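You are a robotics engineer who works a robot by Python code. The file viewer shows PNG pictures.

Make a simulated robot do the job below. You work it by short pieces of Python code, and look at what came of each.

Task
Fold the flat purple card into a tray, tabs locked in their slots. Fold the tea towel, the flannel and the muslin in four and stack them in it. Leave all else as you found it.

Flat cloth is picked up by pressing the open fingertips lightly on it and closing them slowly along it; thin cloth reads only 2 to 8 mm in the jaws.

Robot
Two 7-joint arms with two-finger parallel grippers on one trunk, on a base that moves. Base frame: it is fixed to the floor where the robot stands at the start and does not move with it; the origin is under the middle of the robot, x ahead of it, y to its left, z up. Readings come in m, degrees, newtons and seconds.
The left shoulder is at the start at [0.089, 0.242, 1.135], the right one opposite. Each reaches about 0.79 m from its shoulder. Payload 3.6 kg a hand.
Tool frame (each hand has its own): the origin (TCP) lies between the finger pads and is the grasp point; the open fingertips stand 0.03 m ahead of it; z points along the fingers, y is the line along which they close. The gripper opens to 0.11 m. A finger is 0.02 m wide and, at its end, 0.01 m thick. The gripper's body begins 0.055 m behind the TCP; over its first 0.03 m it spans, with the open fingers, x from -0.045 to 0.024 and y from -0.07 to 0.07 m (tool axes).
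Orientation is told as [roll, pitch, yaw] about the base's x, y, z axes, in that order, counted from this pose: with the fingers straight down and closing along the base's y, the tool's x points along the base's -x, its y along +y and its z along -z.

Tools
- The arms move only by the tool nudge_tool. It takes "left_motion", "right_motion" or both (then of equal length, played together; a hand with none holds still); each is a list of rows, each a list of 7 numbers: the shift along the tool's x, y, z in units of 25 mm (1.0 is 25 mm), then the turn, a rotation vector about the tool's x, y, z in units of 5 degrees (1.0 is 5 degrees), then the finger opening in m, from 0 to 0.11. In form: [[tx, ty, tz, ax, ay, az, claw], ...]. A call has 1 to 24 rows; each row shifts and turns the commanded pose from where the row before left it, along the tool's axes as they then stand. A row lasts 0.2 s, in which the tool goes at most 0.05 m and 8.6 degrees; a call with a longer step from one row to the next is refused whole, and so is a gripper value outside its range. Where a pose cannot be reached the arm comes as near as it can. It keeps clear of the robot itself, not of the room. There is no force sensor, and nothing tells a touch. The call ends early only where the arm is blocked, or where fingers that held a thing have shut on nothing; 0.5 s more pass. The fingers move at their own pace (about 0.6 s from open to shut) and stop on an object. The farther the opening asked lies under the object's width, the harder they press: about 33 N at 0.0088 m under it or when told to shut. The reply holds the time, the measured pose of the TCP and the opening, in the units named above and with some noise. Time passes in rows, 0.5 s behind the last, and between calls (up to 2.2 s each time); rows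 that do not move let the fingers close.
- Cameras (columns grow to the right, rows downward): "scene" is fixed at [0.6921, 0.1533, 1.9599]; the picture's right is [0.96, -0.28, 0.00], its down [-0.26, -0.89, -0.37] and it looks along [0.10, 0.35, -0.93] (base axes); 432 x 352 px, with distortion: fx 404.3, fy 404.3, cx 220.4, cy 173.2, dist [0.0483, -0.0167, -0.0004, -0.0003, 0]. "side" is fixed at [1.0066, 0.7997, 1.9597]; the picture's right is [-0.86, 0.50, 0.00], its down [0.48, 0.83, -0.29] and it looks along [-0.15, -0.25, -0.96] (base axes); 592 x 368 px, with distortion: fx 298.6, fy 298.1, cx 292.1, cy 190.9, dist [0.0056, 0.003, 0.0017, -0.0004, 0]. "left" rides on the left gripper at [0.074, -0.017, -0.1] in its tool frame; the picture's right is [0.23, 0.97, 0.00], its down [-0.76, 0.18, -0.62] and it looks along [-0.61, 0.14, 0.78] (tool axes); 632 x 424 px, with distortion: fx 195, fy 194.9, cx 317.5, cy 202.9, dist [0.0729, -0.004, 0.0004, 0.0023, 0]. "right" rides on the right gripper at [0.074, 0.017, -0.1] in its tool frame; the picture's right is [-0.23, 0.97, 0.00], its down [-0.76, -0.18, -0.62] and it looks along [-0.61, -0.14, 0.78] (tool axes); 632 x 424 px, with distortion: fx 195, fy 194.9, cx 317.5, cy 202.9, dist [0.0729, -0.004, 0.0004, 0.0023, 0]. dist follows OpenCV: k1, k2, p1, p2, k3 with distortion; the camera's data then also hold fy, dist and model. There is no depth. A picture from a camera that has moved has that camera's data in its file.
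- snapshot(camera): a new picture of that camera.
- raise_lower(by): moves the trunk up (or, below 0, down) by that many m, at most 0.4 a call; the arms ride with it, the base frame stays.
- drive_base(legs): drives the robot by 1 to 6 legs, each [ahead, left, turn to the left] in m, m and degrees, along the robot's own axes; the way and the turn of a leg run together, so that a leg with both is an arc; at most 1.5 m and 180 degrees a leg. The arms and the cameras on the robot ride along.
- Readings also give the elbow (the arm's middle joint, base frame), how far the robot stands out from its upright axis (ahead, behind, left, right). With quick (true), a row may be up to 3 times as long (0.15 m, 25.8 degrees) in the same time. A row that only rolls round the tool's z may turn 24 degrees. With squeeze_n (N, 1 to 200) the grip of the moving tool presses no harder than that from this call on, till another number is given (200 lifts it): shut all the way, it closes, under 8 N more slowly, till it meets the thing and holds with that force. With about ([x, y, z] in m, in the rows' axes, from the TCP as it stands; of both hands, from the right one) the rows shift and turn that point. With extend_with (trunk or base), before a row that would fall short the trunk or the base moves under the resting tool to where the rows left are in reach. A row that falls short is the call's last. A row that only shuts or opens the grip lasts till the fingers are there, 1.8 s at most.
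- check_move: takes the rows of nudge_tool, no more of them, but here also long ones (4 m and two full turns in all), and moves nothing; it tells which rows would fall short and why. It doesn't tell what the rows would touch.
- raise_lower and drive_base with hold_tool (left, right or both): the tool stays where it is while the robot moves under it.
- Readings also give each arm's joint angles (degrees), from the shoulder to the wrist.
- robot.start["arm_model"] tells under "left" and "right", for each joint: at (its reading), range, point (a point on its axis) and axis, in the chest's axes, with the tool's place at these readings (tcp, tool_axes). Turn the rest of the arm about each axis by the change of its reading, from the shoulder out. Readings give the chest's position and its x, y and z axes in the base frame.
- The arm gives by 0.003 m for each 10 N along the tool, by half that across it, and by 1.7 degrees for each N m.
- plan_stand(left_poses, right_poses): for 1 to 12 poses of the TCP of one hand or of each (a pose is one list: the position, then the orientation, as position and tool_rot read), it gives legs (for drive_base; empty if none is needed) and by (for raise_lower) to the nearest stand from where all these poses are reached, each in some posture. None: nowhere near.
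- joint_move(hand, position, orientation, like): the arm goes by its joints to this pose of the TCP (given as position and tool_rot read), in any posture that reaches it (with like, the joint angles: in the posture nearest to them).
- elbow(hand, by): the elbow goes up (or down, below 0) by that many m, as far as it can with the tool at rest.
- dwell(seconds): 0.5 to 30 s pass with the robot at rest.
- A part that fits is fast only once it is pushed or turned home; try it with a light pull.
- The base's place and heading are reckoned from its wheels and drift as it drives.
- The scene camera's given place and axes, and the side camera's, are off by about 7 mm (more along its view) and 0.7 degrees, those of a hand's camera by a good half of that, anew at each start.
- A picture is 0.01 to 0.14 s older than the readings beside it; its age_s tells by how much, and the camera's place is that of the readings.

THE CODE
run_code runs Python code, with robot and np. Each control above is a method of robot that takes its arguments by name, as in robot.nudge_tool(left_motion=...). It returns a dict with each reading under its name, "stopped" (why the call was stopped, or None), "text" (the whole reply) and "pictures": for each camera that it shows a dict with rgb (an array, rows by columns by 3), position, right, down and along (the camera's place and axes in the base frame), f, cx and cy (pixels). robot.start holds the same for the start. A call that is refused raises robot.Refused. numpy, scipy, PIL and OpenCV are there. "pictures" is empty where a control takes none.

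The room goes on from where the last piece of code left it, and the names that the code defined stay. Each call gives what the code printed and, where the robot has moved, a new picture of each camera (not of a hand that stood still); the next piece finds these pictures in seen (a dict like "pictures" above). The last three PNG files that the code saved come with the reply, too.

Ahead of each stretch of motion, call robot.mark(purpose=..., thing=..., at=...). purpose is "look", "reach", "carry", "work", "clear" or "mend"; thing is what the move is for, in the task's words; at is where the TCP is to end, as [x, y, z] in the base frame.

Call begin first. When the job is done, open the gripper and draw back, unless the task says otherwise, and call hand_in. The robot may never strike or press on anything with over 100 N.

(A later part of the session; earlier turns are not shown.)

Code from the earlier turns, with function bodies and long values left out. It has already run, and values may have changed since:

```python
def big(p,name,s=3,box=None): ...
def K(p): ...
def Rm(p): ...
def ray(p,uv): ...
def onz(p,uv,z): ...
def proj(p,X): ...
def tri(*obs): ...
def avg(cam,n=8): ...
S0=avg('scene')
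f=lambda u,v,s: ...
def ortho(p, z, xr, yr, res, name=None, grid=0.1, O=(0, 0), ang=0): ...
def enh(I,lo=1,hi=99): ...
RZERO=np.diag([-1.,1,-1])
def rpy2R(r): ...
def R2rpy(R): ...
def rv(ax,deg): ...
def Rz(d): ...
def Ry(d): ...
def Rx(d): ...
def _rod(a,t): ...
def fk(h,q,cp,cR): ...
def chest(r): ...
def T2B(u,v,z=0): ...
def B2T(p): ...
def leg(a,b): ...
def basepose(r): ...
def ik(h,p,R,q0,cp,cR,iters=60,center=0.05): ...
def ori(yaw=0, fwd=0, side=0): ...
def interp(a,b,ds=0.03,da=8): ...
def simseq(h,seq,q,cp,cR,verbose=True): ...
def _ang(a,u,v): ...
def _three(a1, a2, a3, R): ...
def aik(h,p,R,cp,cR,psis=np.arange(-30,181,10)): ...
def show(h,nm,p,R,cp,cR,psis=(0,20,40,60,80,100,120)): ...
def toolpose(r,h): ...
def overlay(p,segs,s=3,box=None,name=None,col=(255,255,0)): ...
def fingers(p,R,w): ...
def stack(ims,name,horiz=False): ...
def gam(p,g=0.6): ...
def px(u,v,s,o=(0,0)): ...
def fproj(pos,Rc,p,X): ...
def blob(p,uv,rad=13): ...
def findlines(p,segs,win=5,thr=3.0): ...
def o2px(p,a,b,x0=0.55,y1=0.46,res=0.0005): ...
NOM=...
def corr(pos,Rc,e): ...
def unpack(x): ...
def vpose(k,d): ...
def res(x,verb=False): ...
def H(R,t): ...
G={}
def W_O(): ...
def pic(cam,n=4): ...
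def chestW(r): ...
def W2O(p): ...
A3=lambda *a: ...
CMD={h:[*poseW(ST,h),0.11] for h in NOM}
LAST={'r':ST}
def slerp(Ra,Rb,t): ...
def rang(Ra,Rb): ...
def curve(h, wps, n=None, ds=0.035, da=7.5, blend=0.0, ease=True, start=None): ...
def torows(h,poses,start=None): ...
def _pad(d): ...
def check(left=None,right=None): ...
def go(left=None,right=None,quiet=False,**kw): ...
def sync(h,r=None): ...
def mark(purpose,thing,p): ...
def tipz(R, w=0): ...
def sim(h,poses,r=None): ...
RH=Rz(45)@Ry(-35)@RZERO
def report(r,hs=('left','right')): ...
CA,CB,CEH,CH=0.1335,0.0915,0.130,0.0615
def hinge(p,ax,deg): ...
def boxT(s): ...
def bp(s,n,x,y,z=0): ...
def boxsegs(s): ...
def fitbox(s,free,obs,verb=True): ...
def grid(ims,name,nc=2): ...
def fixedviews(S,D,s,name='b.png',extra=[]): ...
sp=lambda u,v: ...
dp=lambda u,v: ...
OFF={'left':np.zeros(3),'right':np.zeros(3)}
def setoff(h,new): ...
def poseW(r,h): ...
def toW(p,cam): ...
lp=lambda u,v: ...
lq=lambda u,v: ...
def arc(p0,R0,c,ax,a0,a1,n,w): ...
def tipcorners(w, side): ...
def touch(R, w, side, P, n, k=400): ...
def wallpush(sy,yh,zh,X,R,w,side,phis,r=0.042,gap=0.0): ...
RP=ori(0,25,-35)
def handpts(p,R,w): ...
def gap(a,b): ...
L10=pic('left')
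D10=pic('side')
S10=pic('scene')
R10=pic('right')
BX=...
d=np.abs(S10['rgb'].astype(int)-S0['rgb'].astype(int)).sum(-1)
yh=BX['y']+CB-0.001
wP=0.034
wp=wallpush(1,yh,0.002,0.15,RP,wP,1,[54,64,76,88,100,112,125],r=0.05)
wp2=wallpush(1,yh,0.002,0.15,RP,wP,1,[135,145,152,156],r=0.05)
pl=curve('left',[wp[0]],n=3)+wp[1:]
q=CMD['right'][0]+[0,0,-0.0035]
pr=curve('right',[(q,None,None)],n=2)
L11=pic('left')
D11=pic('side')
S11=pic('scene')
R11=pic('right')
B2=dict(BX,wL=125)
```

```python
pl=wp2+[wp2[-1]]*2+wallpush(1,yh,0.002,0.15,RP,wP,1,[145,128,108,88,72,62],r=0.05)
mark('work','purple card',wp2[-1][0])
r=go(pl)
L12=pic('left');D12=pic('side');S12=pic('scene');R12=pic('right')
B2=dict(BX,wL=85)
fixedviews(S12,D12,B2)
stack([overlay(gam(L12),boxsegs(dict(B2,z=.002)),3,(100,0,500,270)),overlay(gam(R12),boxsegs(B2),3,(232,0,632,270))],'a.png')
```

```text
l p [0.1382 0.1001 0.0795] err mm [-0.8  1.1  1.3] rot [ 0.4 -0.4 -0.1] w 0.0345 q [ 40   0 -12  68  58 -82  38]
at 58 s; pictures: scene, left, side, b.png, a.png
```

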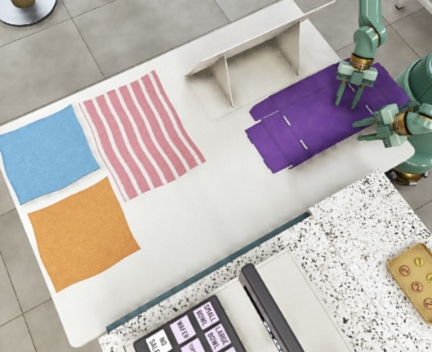

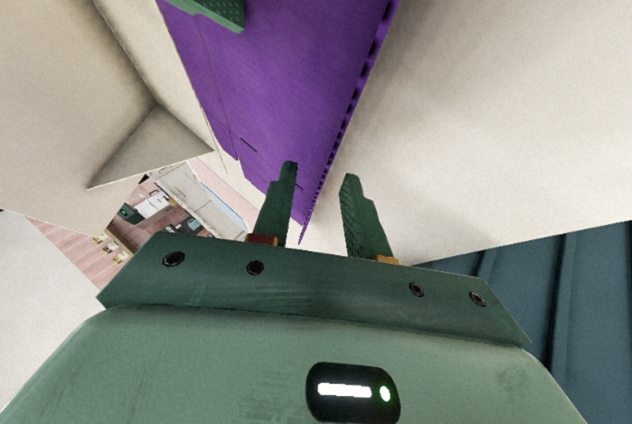

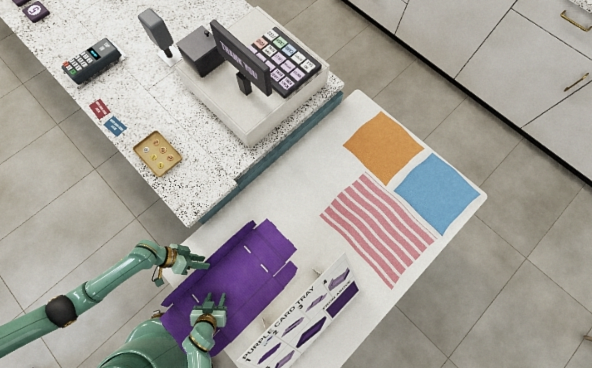

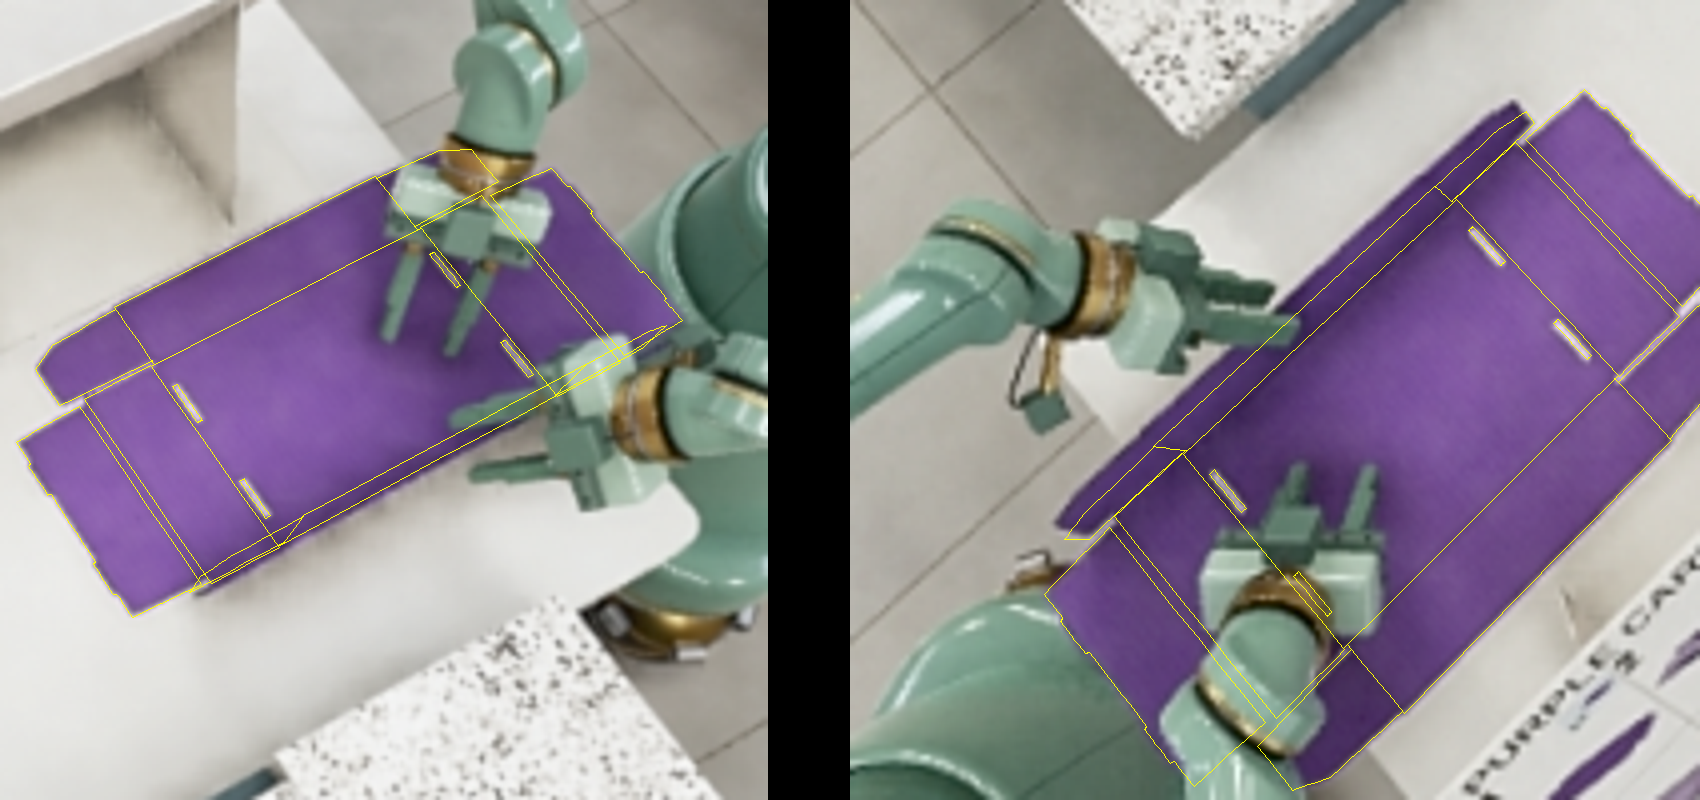

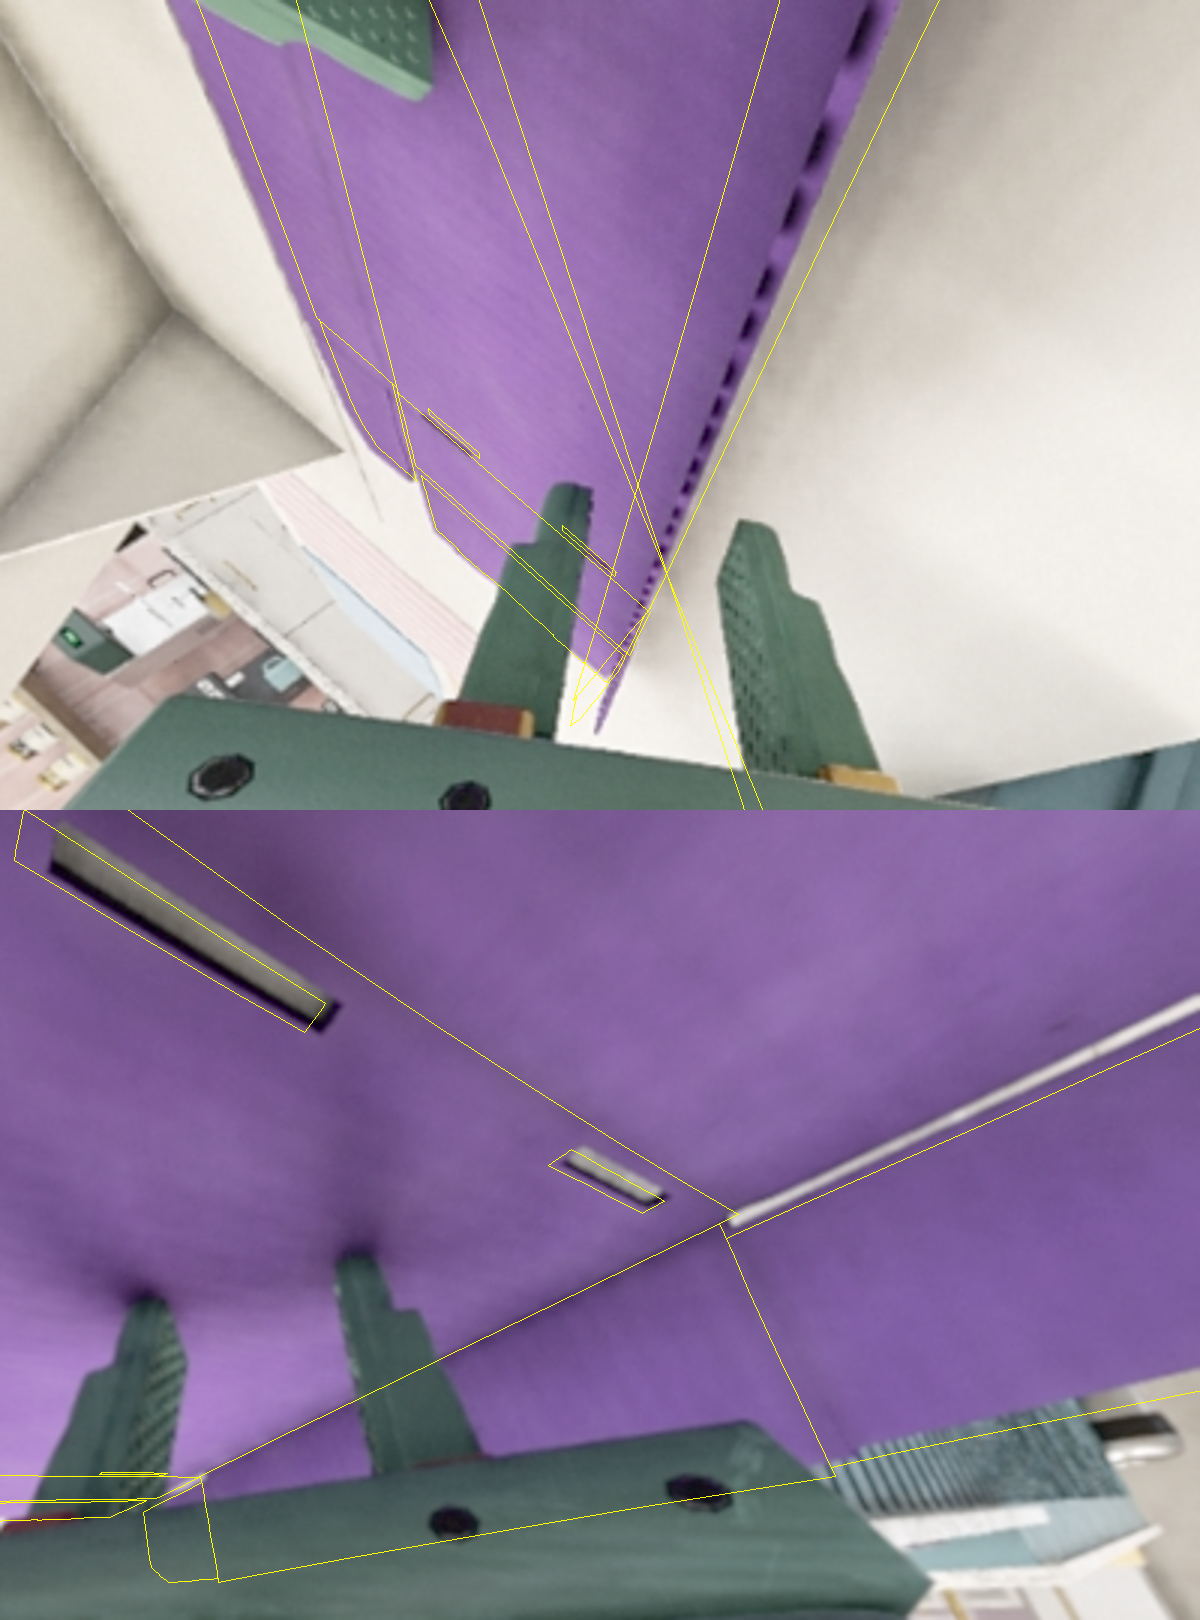

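```python
s=fitbox(B2,['wL'],[(D12,('eLF',.2165,.135),dp(1515,100)),(D12,('eLN',-.2165,.135),dp(1056,523))])
s=fitbox(dict(B2,z=.002),['wL'],[(L12,('eLF',.193,.1475),px(597,733,3,(100,0)))])
s=fitbox(dict(B2,z=.002),['wL'],[(L10,('eLF',.193,.1475),px(578,727,3,(100,0)))])
```

```text
{'wL': 66.2189} res [-0.1 -0.1 -0.3  0.3]
{'wL': 69.1192} res [-0.8  2. ]
{'wL': 56.4784} res [-0.2  1.1]
at 58 s; pictures: none, as the robot has not moved
```

```python
BX['wL']=67
def lean(az,tilt,yaw=0):  # fingers lean by tilt from straight down, pointing towards azimuth az
    return (rv((np.sin(np.radians(az)),-np.cos(np.radians(az)),0),tilt) if tilt else np.eye(3))@Rz(yaw)@RZERO
RER=ori(0,45,90);RLH=ori(-90,0,-20)
def shifted(ps,d): return [[p+d,R,w] for p,R,w in ps]
pre_r=A3(-0.037,BX['y']-0.134,0.001)-RER[:,2]*0.075
pr=curve('right',[(CMD['right'][0]+[-0.01,-0.01,0.05],RH,0.04),(A3(-0.10,-0.19,0.06),slerp(RH,RER,0.8),0.03),(pre_r+[-0.07,0,0],RER,0.025)],n=16,blend=1.5)
pl=curve('left',[(A3(0.125,0.095,0.11),slerp(RP,RLH,0.15),0.04),(A3(0.095,0.055,0.11),RLH,0.06)],n=16,blend=1.5)
print([round(gap(a,b),3) for a,b in zip(pl,pr)]);print([round(handpts(*x)[:,2].min(),3) for x in pl])
check(pl,pr)
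key=[(A3(-0.05,-0.114,0.001),RER),(A3(-0.05,-0.10,0.033),ori(0,45,40)),(A3(-0.05,-0.06,0.042),ori(0,45,-15)),(A3(0.08,-0.1,0.07),ori(0,30,35)),(A3(0.08,-0.03,0.06),ori(0,30,35)),(A3(-0.03,-0.1,0.07),ori(0,15,20)),(A3(0.03,0,0.08),ori(0,15,20)),(A3(-0.04,0.13,0.07),ori(0,15,-15)),(A3(-0.05,-0.09,-0.005),lean(60,60,90)),(A3(-0.02,0,0.055),lean(20,62,90)),(A3(0.0,0.02,0.08),lean(0,45,90)),(A3(0.015,0.02,0.05),lean(0,0,90))]
ps=[pr[-1]]+[[p+[-0.07,0,0],R,0.02] for p,R in key]
sim('right',ps);check(None,ps)
ps=[pl[-1],[A3(0.095,0.05,0.03),RLH,0.06]];sim('left',ps);check(ps)
```

```text
[np.float64(0.09), np.float64(0.089), np.float64(0.094), np.float64(0.105), np.float64(0.117), np.float64(0.131), np.float64(0.146), np.float64(0.163), np.float64(0.179), np.float64(0.195), np.float64(0.212), np.float64(0.23), np.float64(0.249), np.float64(0.269), np.float64(0.289), np.float64(0.3)]
[np.float64(0.044), np.float64(0.056), np.float64(0.063), np.float64(0.068), np.float64(0.069), np.float64(0.07), np.float64(0.07), np.float64(0.071), np.float64(0.072), np.float64(0.073), np.float64(0.074), np.float64(0.075), np.float64(0.076), np.float64(0.077), np.float64(0.078), np.float64(0.078)]
check 16 every row is in reach
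right [(-10, 140), (-10, 130), (-10, 120), (-10, 100), (-10, 120), (-10, 120), (-10, 120), (-10, 140), (40, 90), (-10, 130), (-10, 120), (-10, 140), (0, 140)]
check 13 right hand would fall short: row 9 (row 9: the arm would meet the other arm; short by 0.007 m and 2.0 degrees; another posture of the arm reaches the last pose; with extend_with the robot looks for a place from which the rows are in reach)
left [(-10, 130), (-10, 130)]
check 2 every row is in reach
at 58 s; pictures: scene, side
```

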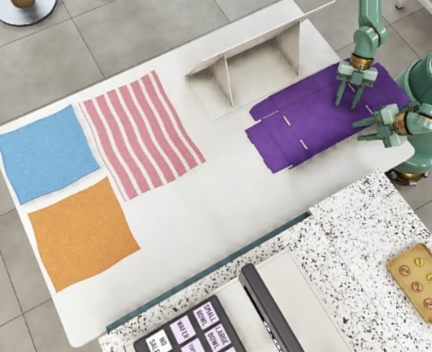

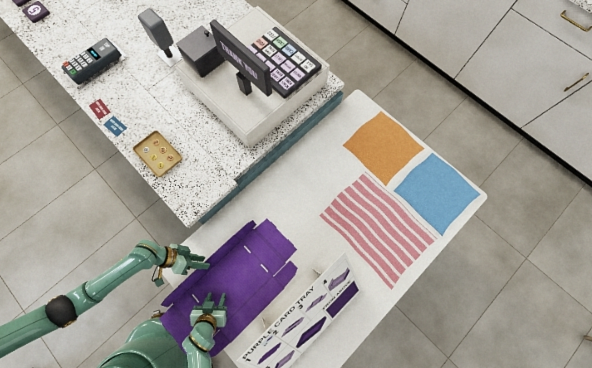

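```python
ps=[pr[-1]]+[[p+[-0.07,0,0],R,0.02] for i,(p,R) in enumerate(key) if i!=7]
RLE=ori(0,15,-23)
pl=curve('left',[(A3(0.11,0.135,0.092),None,0.03),(A3(-0.06,0.168,0.075),RLE,0.0),(A3(-0.115,0.168,0.062),RLE,0.0)],n=16,blend=1.5)
print([round(gap(a,b),3) for a,b in zip(pl,pr)]);check(pl,pr)
mark('reach','purple card',pr[-1][0]+[0.07,0,0])
r=go(pl,pr)
def drive(legs,**kw):
    old={h:poseW(LAST['r'],h) for h in NOM};r=robot.drive_base(legs=legs,**kw);LAST['r']=r
    b0=G.get('base');b1=r['robot x, y, heading']
    M=W_O()@H(Rz(b1[2]),[b1[0],b1[1],0])@np.linalg.inv(H(Rz(b0[2]),[b0[0],b0[1],0]))@np.linalg.inv(W_O());G['base']=b1
    for h in NOM:CMD[h][0]=M[:3,:3]@(CMD[h][0]-OFF[h])+M[:3,3]+OFF[h];CMD[h][1]=M[:3,:3]@CMD[h][1]
    print(b1,r['stopped']);report(r);return r
G['base']=r['robot x, y, heading']
r=drive([[0.07,0,0]])
L13=pic('left');D13=pic('side');S13=pic('scene');R13=pic('right')
fixedviews(S13,D13,BX,extra=fingers(*poseW(r,'left'),0.0)+fingers(*poseW(r,'right'),0.025))
stack([overlay(gam(L13),boxsegs(BX),3,(100,0,500,270)),overlay(gam(R13),boxsegs(BX),3,(132,0,532,270))],'a.png')
overlay(gam(D13),boxsegs(BX)+fingers(*poseW(r,'left'),0.0)+fingers(*poseW(r,'right'),0.025),10,(125,260,235,368),'c.png')
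```

```text
[np.float64(0.092), np.float64(0.102), np.float64(0.113), np.float64(0.131), np.float64(0.151), np.float64(0.17), np.float64(0.189), np.float64(0.209), np.float64(0.228), np.float64(0.247), np.float64(0.264), np.float64(0.279), np.float64(0.294), np.float64(0.308), np.float64(0.321), np.float64(0.326)]
check 16 every row is in reach
 l p [-0.1159  0.1693  0.0625] err mm [-0.9  1.3  0.5] rot [ 0.2 -0.3  0.3] w 0.0000 q [   0   14  -11  125   68 -115   62]
 r p [-0.1623 -0.2064  0.0022] err mm [-2.3 -1.   1.2] rot [ 0.1  0.2 -0.1] w 0.0249 q [  9  56 -75  90  31  64  59]
[1.7528, 0.7691, -166.4] None
 l p [-0.0467  0.1714  0.0627] err mm [-4.6  1.4  0.7] rot [ 0.2 -0.3  0.2] w 0.0000 q [   1   14  -11  125   69 -115   63]
 r p [-0.0927 -0.2043  0.0026] err mm [-5.5 -0.9  1.6] rot [-0.1  0.1 -0.1] w 0.0249 q [  9  56 -75  90  31  63  59]
at 63 s; pictures: scene, right, left, side, b.png, a.png, c.png
```

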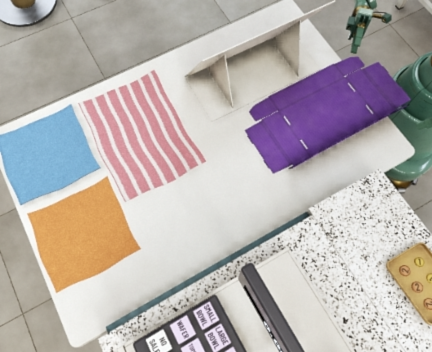

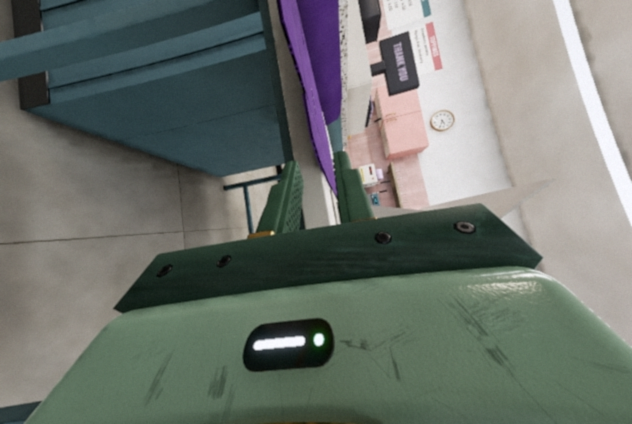

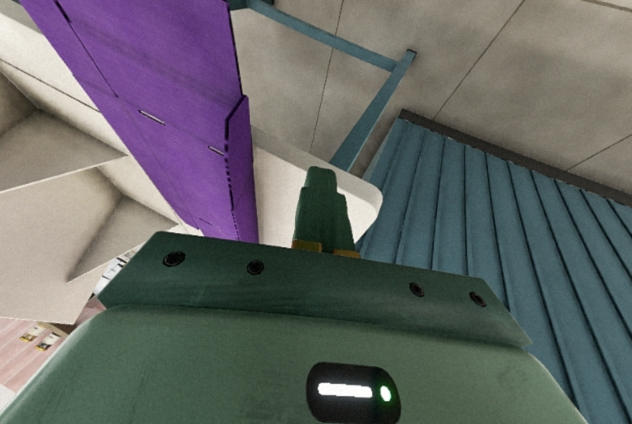

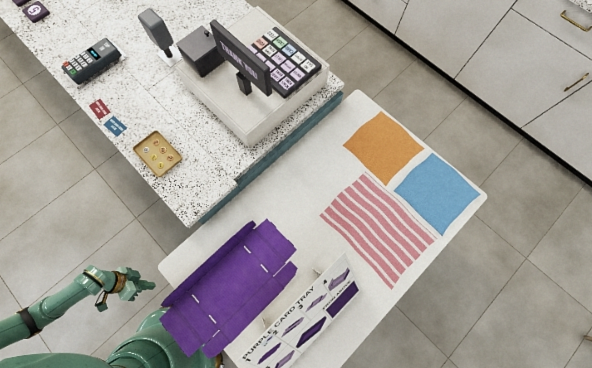

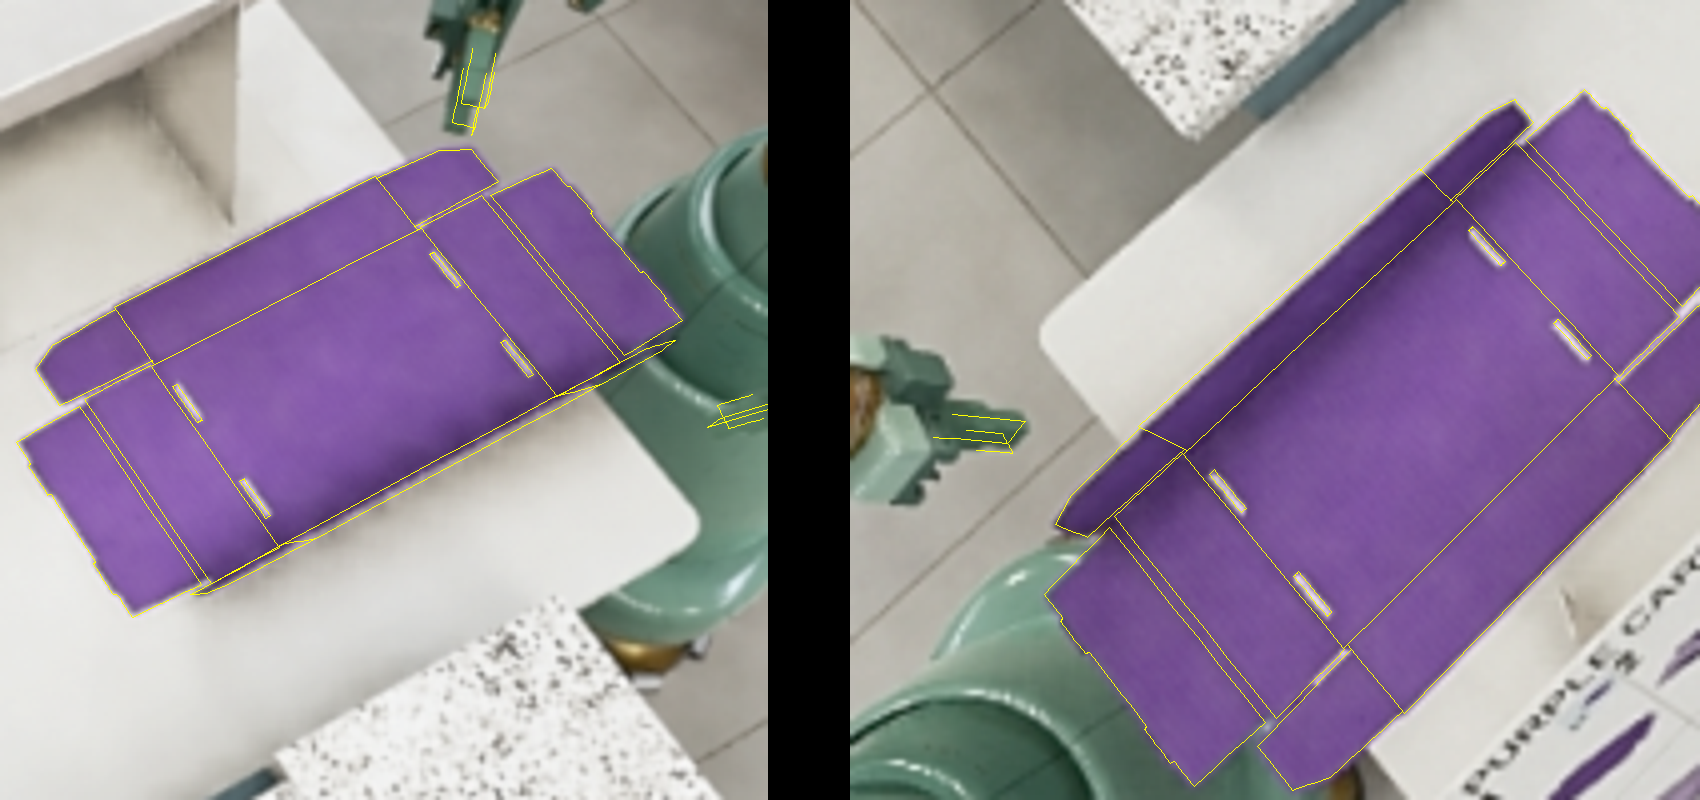

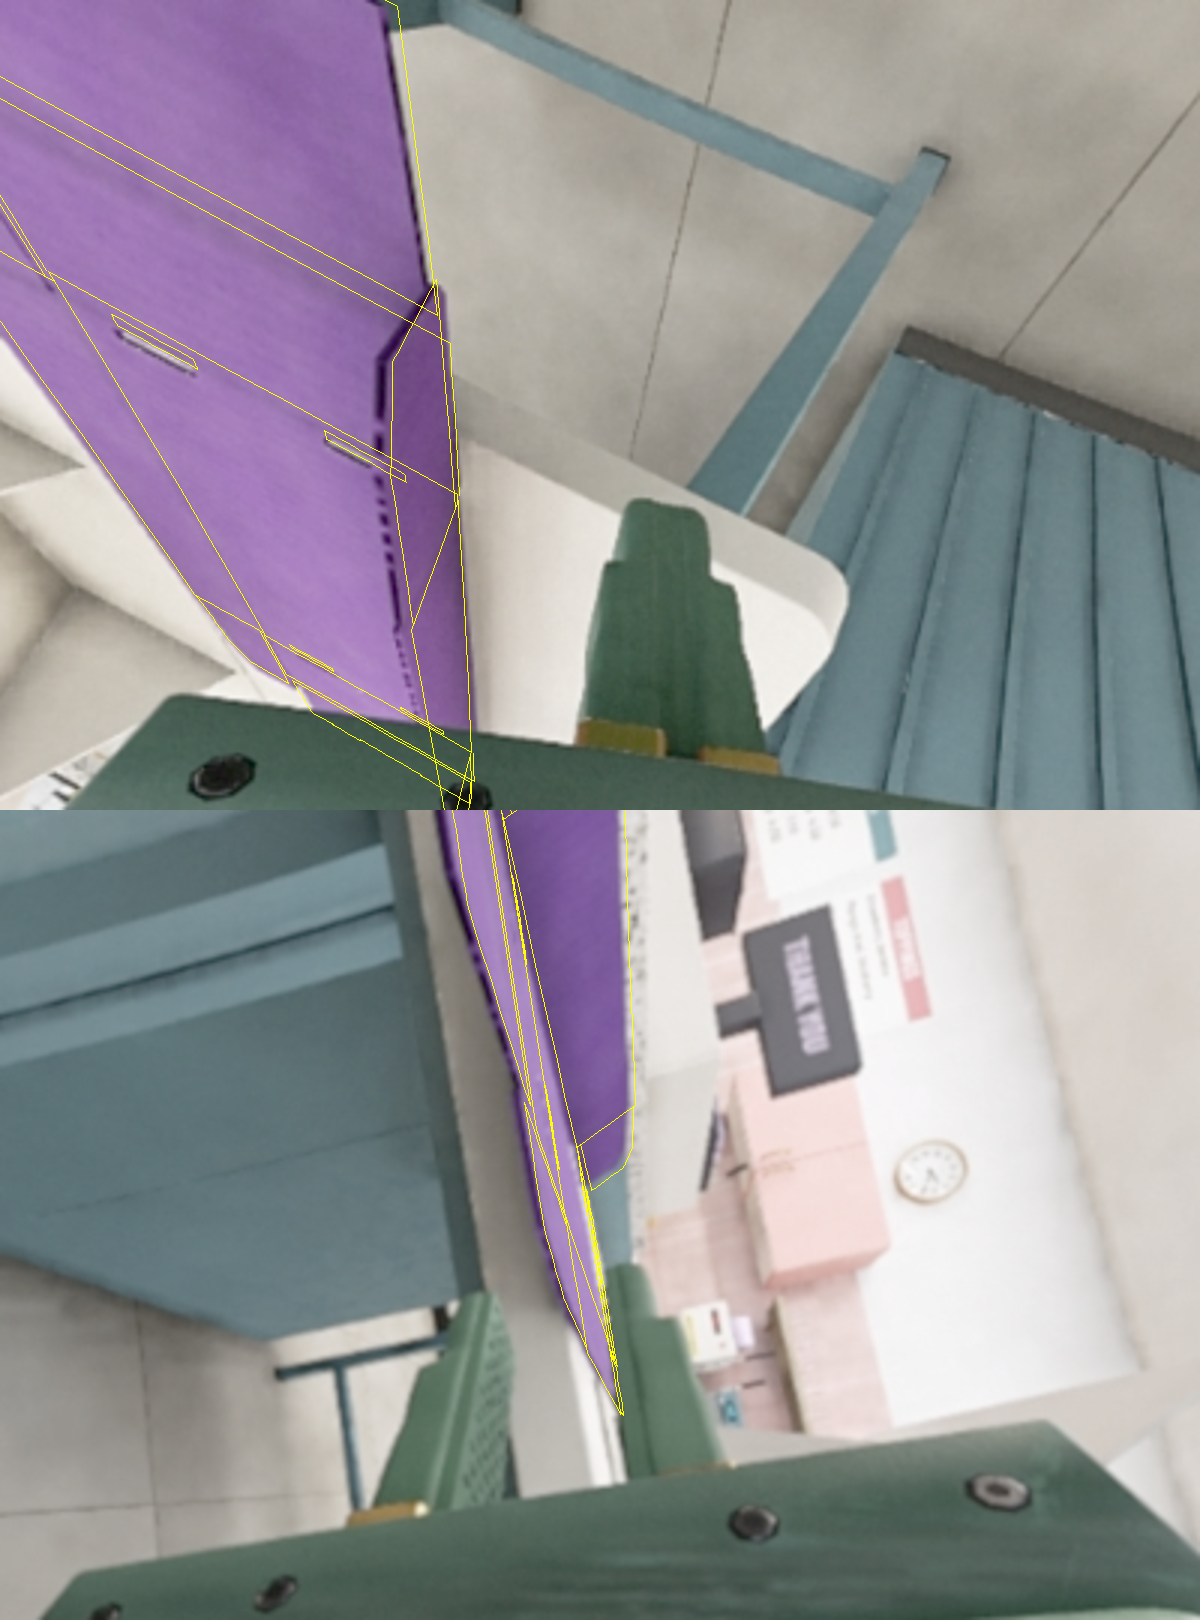

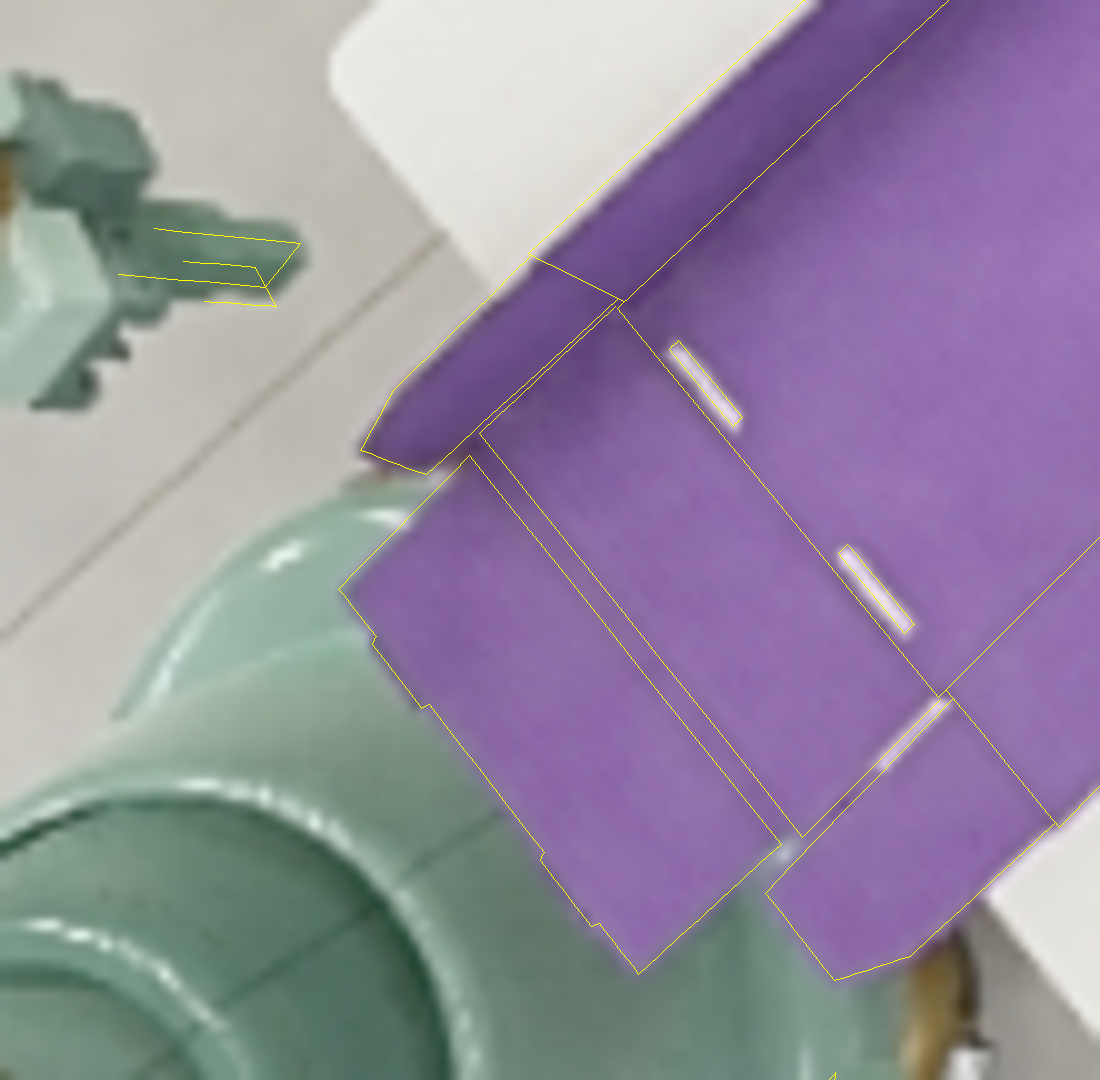

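```python
r=LAST['r']
sync('left');sync('right')
a=overlay(gam(S13),boxsegs(BX)+fingers(*poseW(r,'right'),0.025),12,(335,20,385,75))
b=overlay(gam(R13),boxsegs(BX),6,(260,0,380,220))
stack([a,b],'a.png',True)
pg=A3(-0.04,BX['y']-0.134,0.001)
dC=A3(-0.015,0.04,0);cR=A3(0,BX['y']-CB+0.04,0.001)
ps=curve('right',[(pg,RER,0.02)],n=3)+[[pg+dC,RER,0]]+arc(pg+dC,RER,cR,(-1,0,0),0,110,14,0.0)
check(None,ps)
cp,cRr=chestW(r)
for i in(3,8,12,17):show('right',str(i),ps[i][0],ps[i][1],cp,cRr)
```

```text
check 18 every row is in reach
3
     0:91 126 -61 -13 | 20:91 142 -46 -27 | 60:91 -151 -36 -80 | 80:91 -117 -46 -98 | 100:91 -92 -61 -104 | 120:91 -71 -79 -101
     0:91 -86 61 133 | 20:91 -61 46 127 | 40:91 -28 36 109 | 60:91 9 36 80 | 80:91 37 46 57 | 100:91 53 61 42 | 120:91 63 79 33
8
     0:117 59 -42 15 | 20:117 42 -28 37 | 40:117 7 -21 81 | 60:117 -26 -27 130 | 80:117 -36 -41 161 | 120:117 -28 -74 -158
     20:117 -151 28 -157 | 60:117 139 27 -63 | 80:117 121 41 -40 | 100:117 113 57 -27 | 120:117 110 74 -19
12
     0:125 1 -64 58 | 20:125 0 -70 81 | 40:125 2 -78 103 | 60:125 6 -85 125 | 80:125 12 -92 146 | 100:125 19 -98 166
     0:125 147 64 -156 | 20:125 141 70 -137 | 40:125 138 78 -120 | 60:125 136 85 -104 | 80:125 137 92 -89 | 100:125 139 98 -73 | 120:125 144 101 -56
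17
     0:112 -17 -101 70 | 20:112 1 -119 91 | 40:112 24 -134 115 | 60:112 47 -144 140 | 80:112 65 -145 159 | 100:112 74 -136 170
     20:112 100 119 -169 | 40:112 104 134 -164 | 60:112 112 144 -154 | 80:112 128 145 -136 | 100:112 151 136 -112
at 63 s; pictures: scene, side, a.png
```

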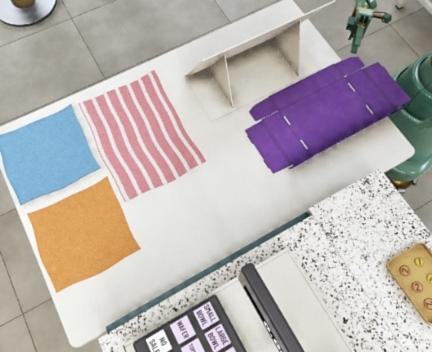

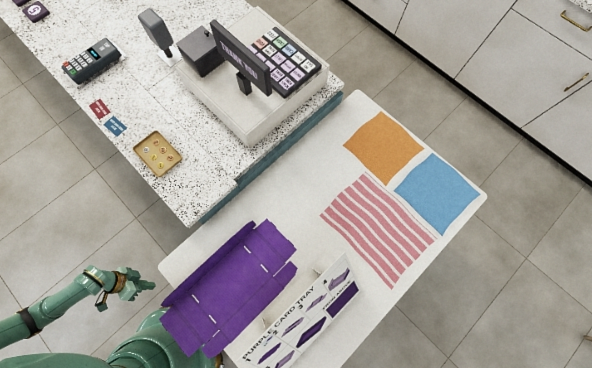

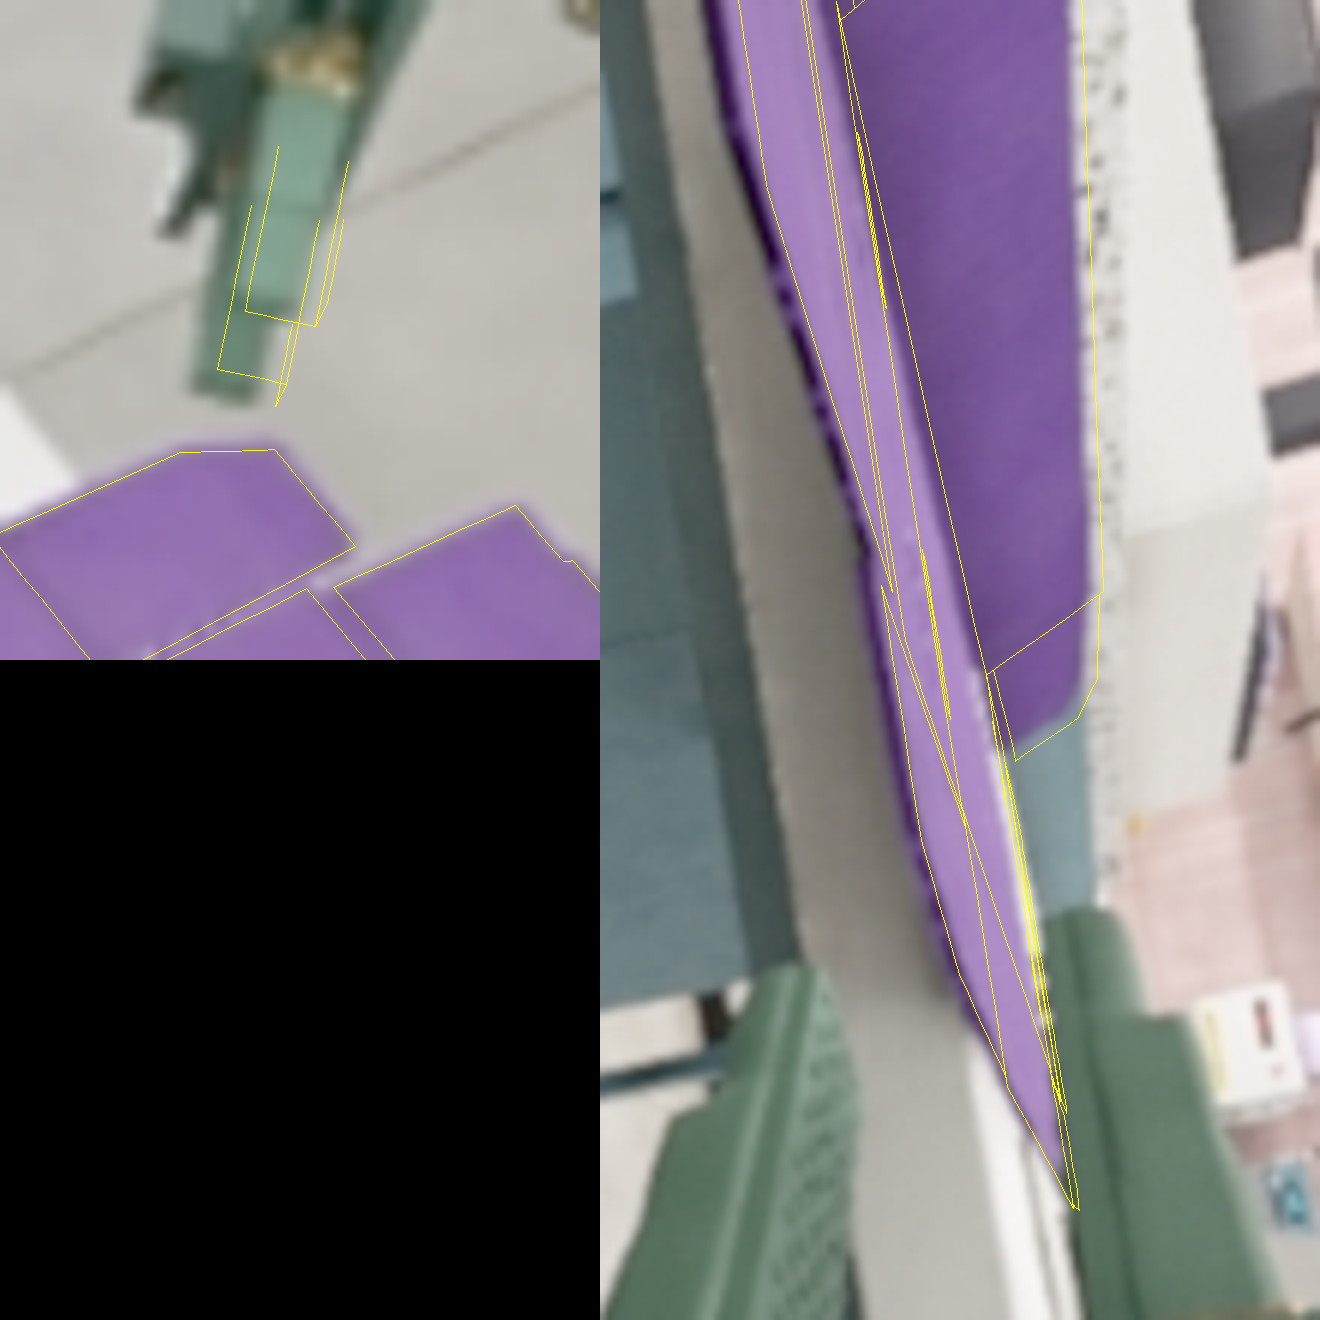

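```python
setoff('right',(0.008,0.001,0.005));setoff('left',(0.004,-0.005,-0.003))
pg=A3(-0.038,BX['y']-0.134,0.0005)
pr=curve('right',[(pg,RER,0.02)],n=5)+[[pg,RER,0.0]]*3
mark('reach','purple card',pg)
r=go(right=pr)
if r['right_gripper_width']>0.001:
    mark('work','purple card',pg+dC)
    r=go(right=curve('right',[(pg+dC,RER,0.0)],n=4))
    BX['x']+=dC[0];BX['y']+=dC[1]
def earpush(s,name,R,es,sr=(0.058,0.038),w=0.0,gap=0.001):
    sy=1 if name[1]=='L' else -1;sx=-1 if name[2]=='N' else 1;out=[]
    for e in es:
        T=boxT(dict(s,**{name:e}))[name];P=(T@[sx*(CEH+sr[0]),sy*(CB+sr[1]),-0.001-gap,1])[:3]
        out.append([touch(R,w,0,P,-T[:3,2],k=150),R,w])
    return out
ep=earpush(BX,'eLN',RLE,[-3,15,35,55,75,95,115,130,140])
for x in ep:print(x[0].round(3),round(gap(x,CMD['right']),3))
check(ep)
D14=pic('side');S14=pic('scene');R14=pic('right');L14=pic('left')
fixedviews(S14,D14,BX,extra=fingers(*poseW(r,'left'),0.0)+fingers(*poseW(r,'right'),0.002))
stack([overlay(gam(L14),boxsegs(BX),3,(100,0,500,270)),overlay(gam(R14),boxsegs(BX),3,(132,0,532,270))],'a.png')
```

```text
r p [-0.0376 -0.1516  0.0008] err mm [0.4 0.7 0.3] rot [-0.1 -0.1 -0.2] w 0.0024 q [ 15  48 -74  88  36  53  60]
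 r p [-0.0528 -0.1119  0.0004] err mm [ 0.2  0.4 -0.1] rot [-0.1 -0.1 -0.4] w 0.0024 q [ 12  44 -72  90  39  49  54]
[-0.048  0.152  0.057] 0.217
[-0.051  0.136  0.063] 0.202
[-0.047  0.118  0.07 ] 0.185
[-0.036  0.102  0.076] 0.171
[-0.018  0.09   0.081] 0.162
[0.003 0.084 0.084] 0.16
[0.021 0.084 0.084] 0.166
[0.035 0.088 0.082] 0.175
[0.044 0.094 0.08 ] 0.183
check 9 every row is in reach
at 67 s; pictures: scene, right, side, b.png, a.png
```

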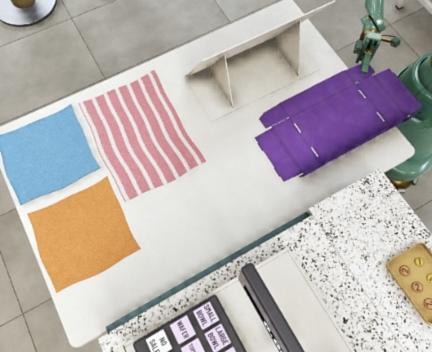

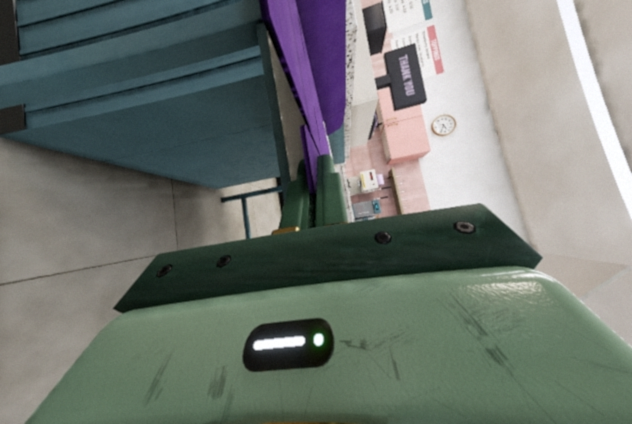

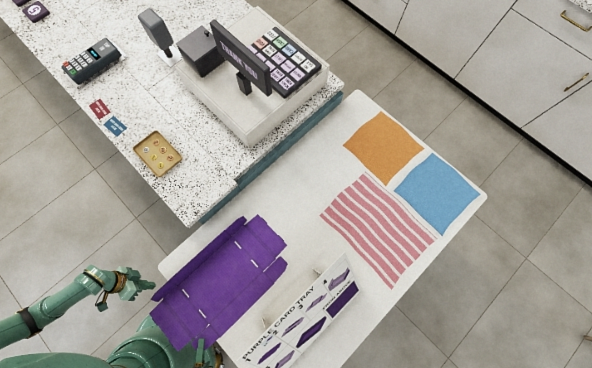

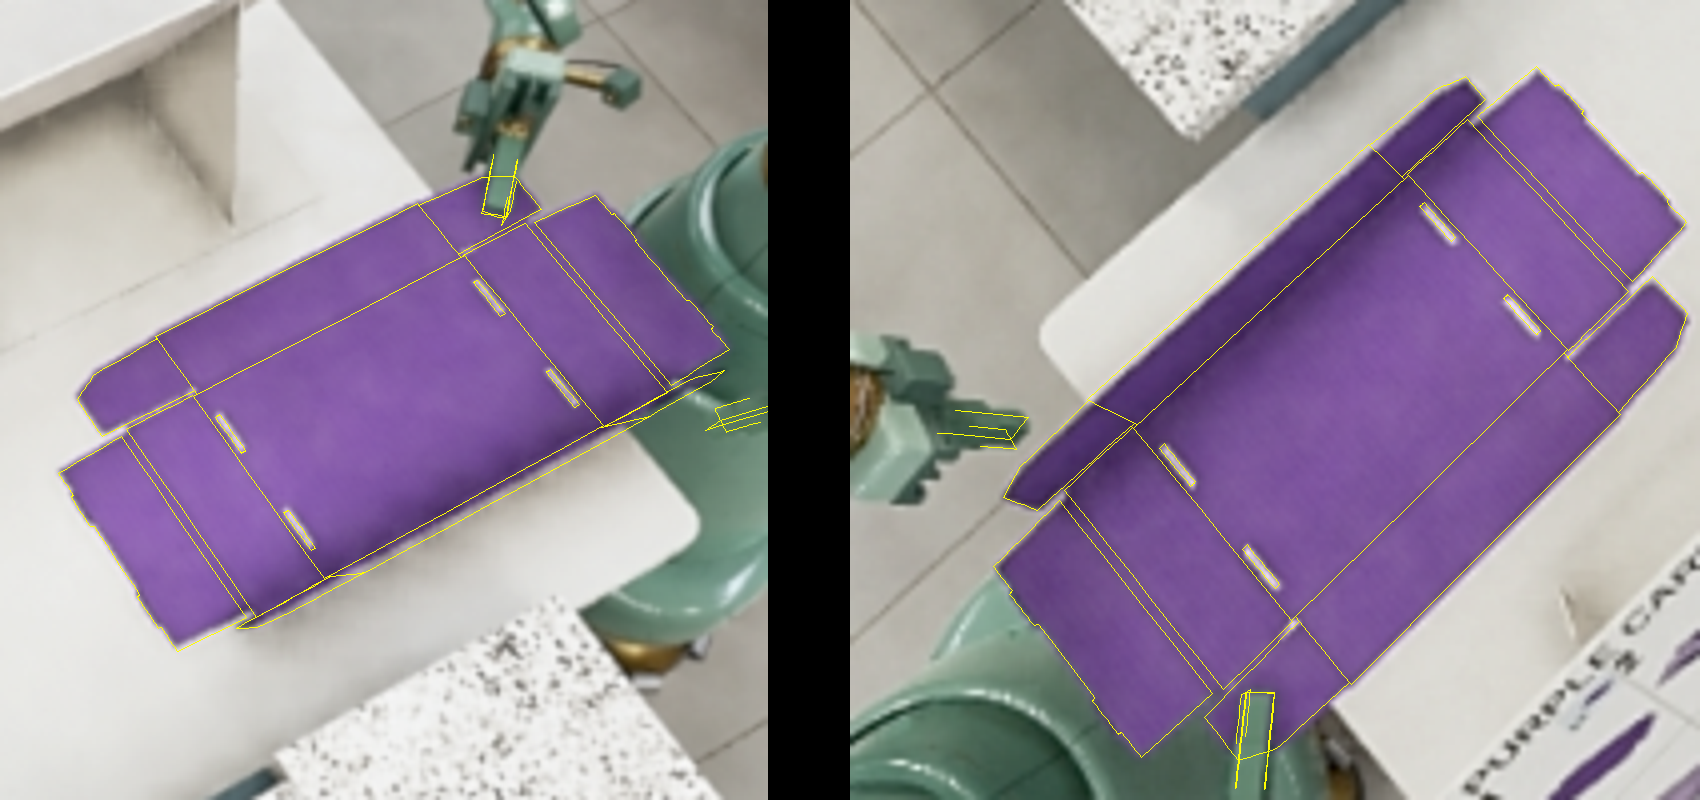

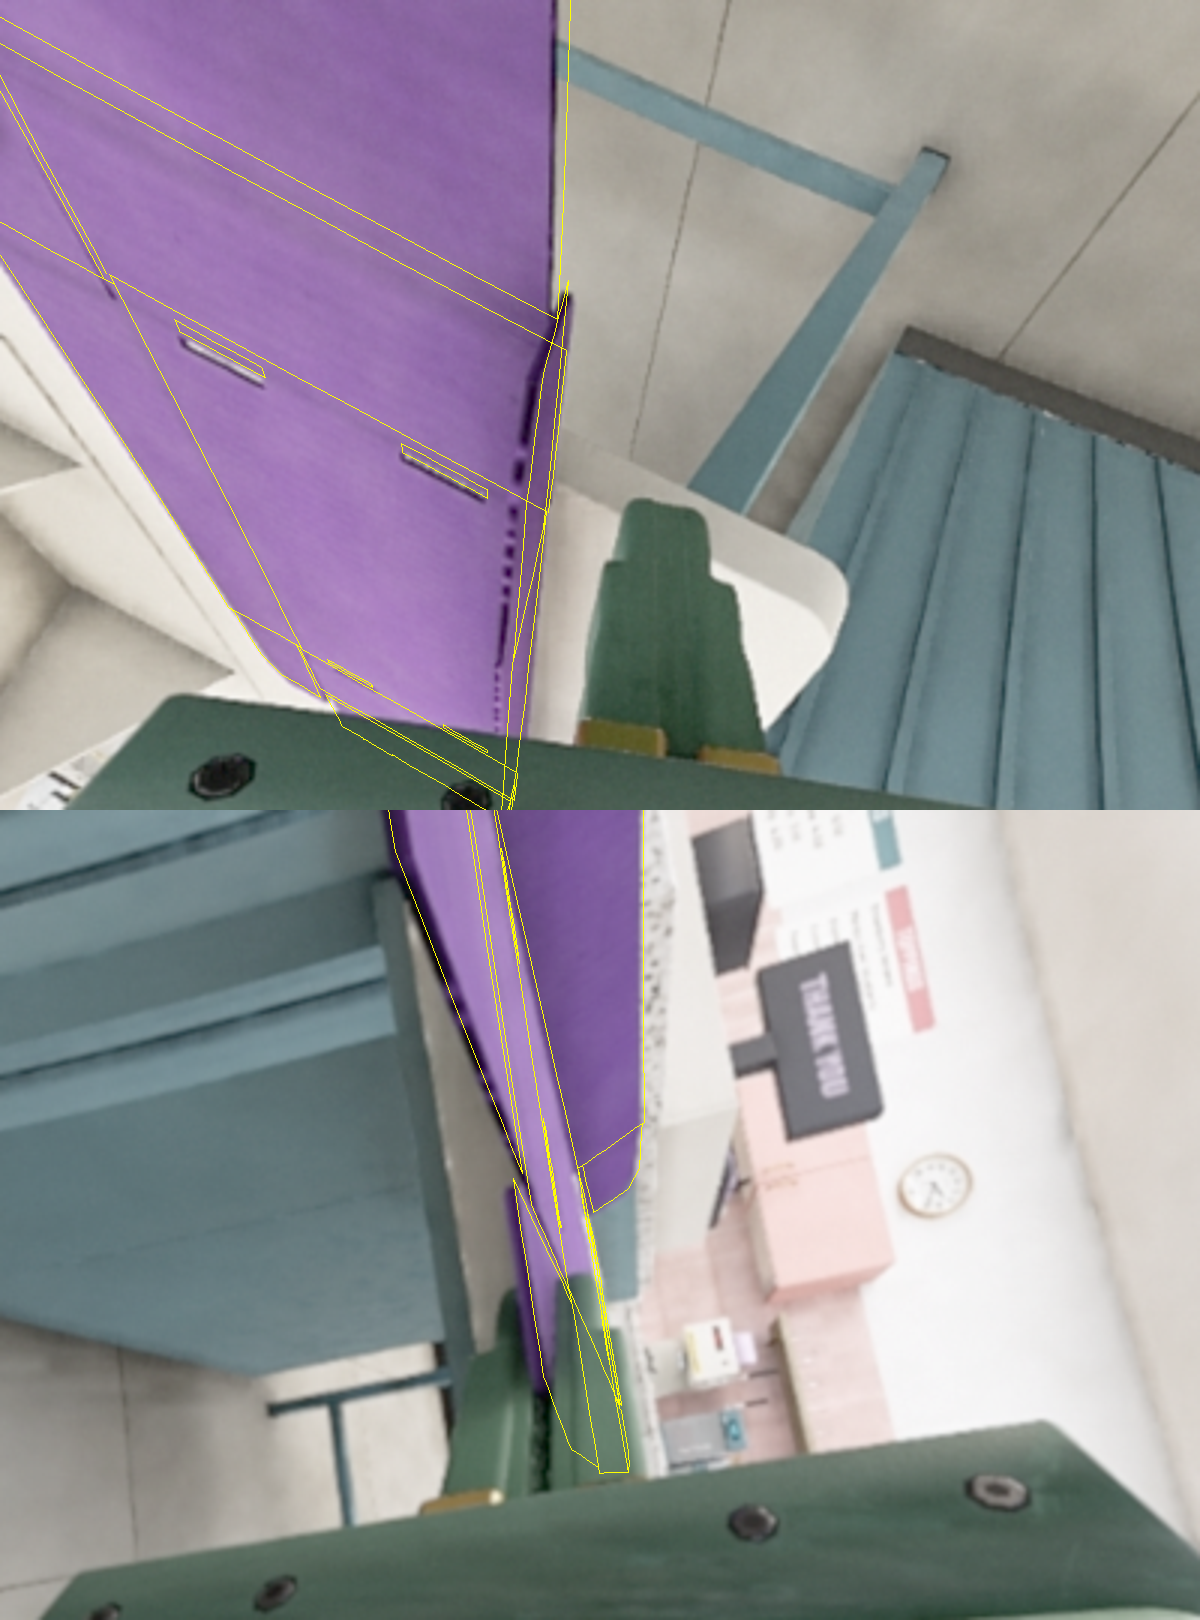

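```python
BX['wL']=69
ep=earpush(BX,'eLN',RLE,[-3,12,30,50,70,90,110,125,136,142])
mark('work','purple card',ep[-1][0])
r=go(left=ep+[ep[-1]]*2)
D15=pic('side');S15=pic('scene')
pL=A3(0.165,0.037,0)-RLH[:,2]*0.03;pL[2]=-tipz(RLH,0.06)+0.001
pl=curve('left',[(ep[-1][0]+[0.0,-0.005,0.04],None,0.01),(pL+[-0.01,0,0.06],RLH,0.06),(pL+[0,0,-0.003],RLH,0.06)],n=16,blend=1.0)
print([round(handpts(*x)[:,2].min(),3) for x in pl]);check(pl)
fixedviews(S15,D15,dict(BX,eLN=142))
```

```text
l p [0.0459 0.0934 0.0786] err mm [ 0.5 -0.1 -0. ] rot [-0.1 -0.   0.1] w 0.0000 q [  19    3  -20  107   62 -117   67]
[np.float64(0.063), np.float64(0.078), np.float64(0.08), np.float64(0.077), np.float64(0.075), np.float64(0.072), np.float64(0.07), np.float64(0.068), np.float64(0.067), np.float64(0.065), np.float64(0.064), np.float64(0.063), np.float64(0.06), np.float64(0.045), np.float64(0.015), np.float64(-0.002)]
check 16 every row is in reach
at 69 s; pictures: scene, left, side, b.png
```

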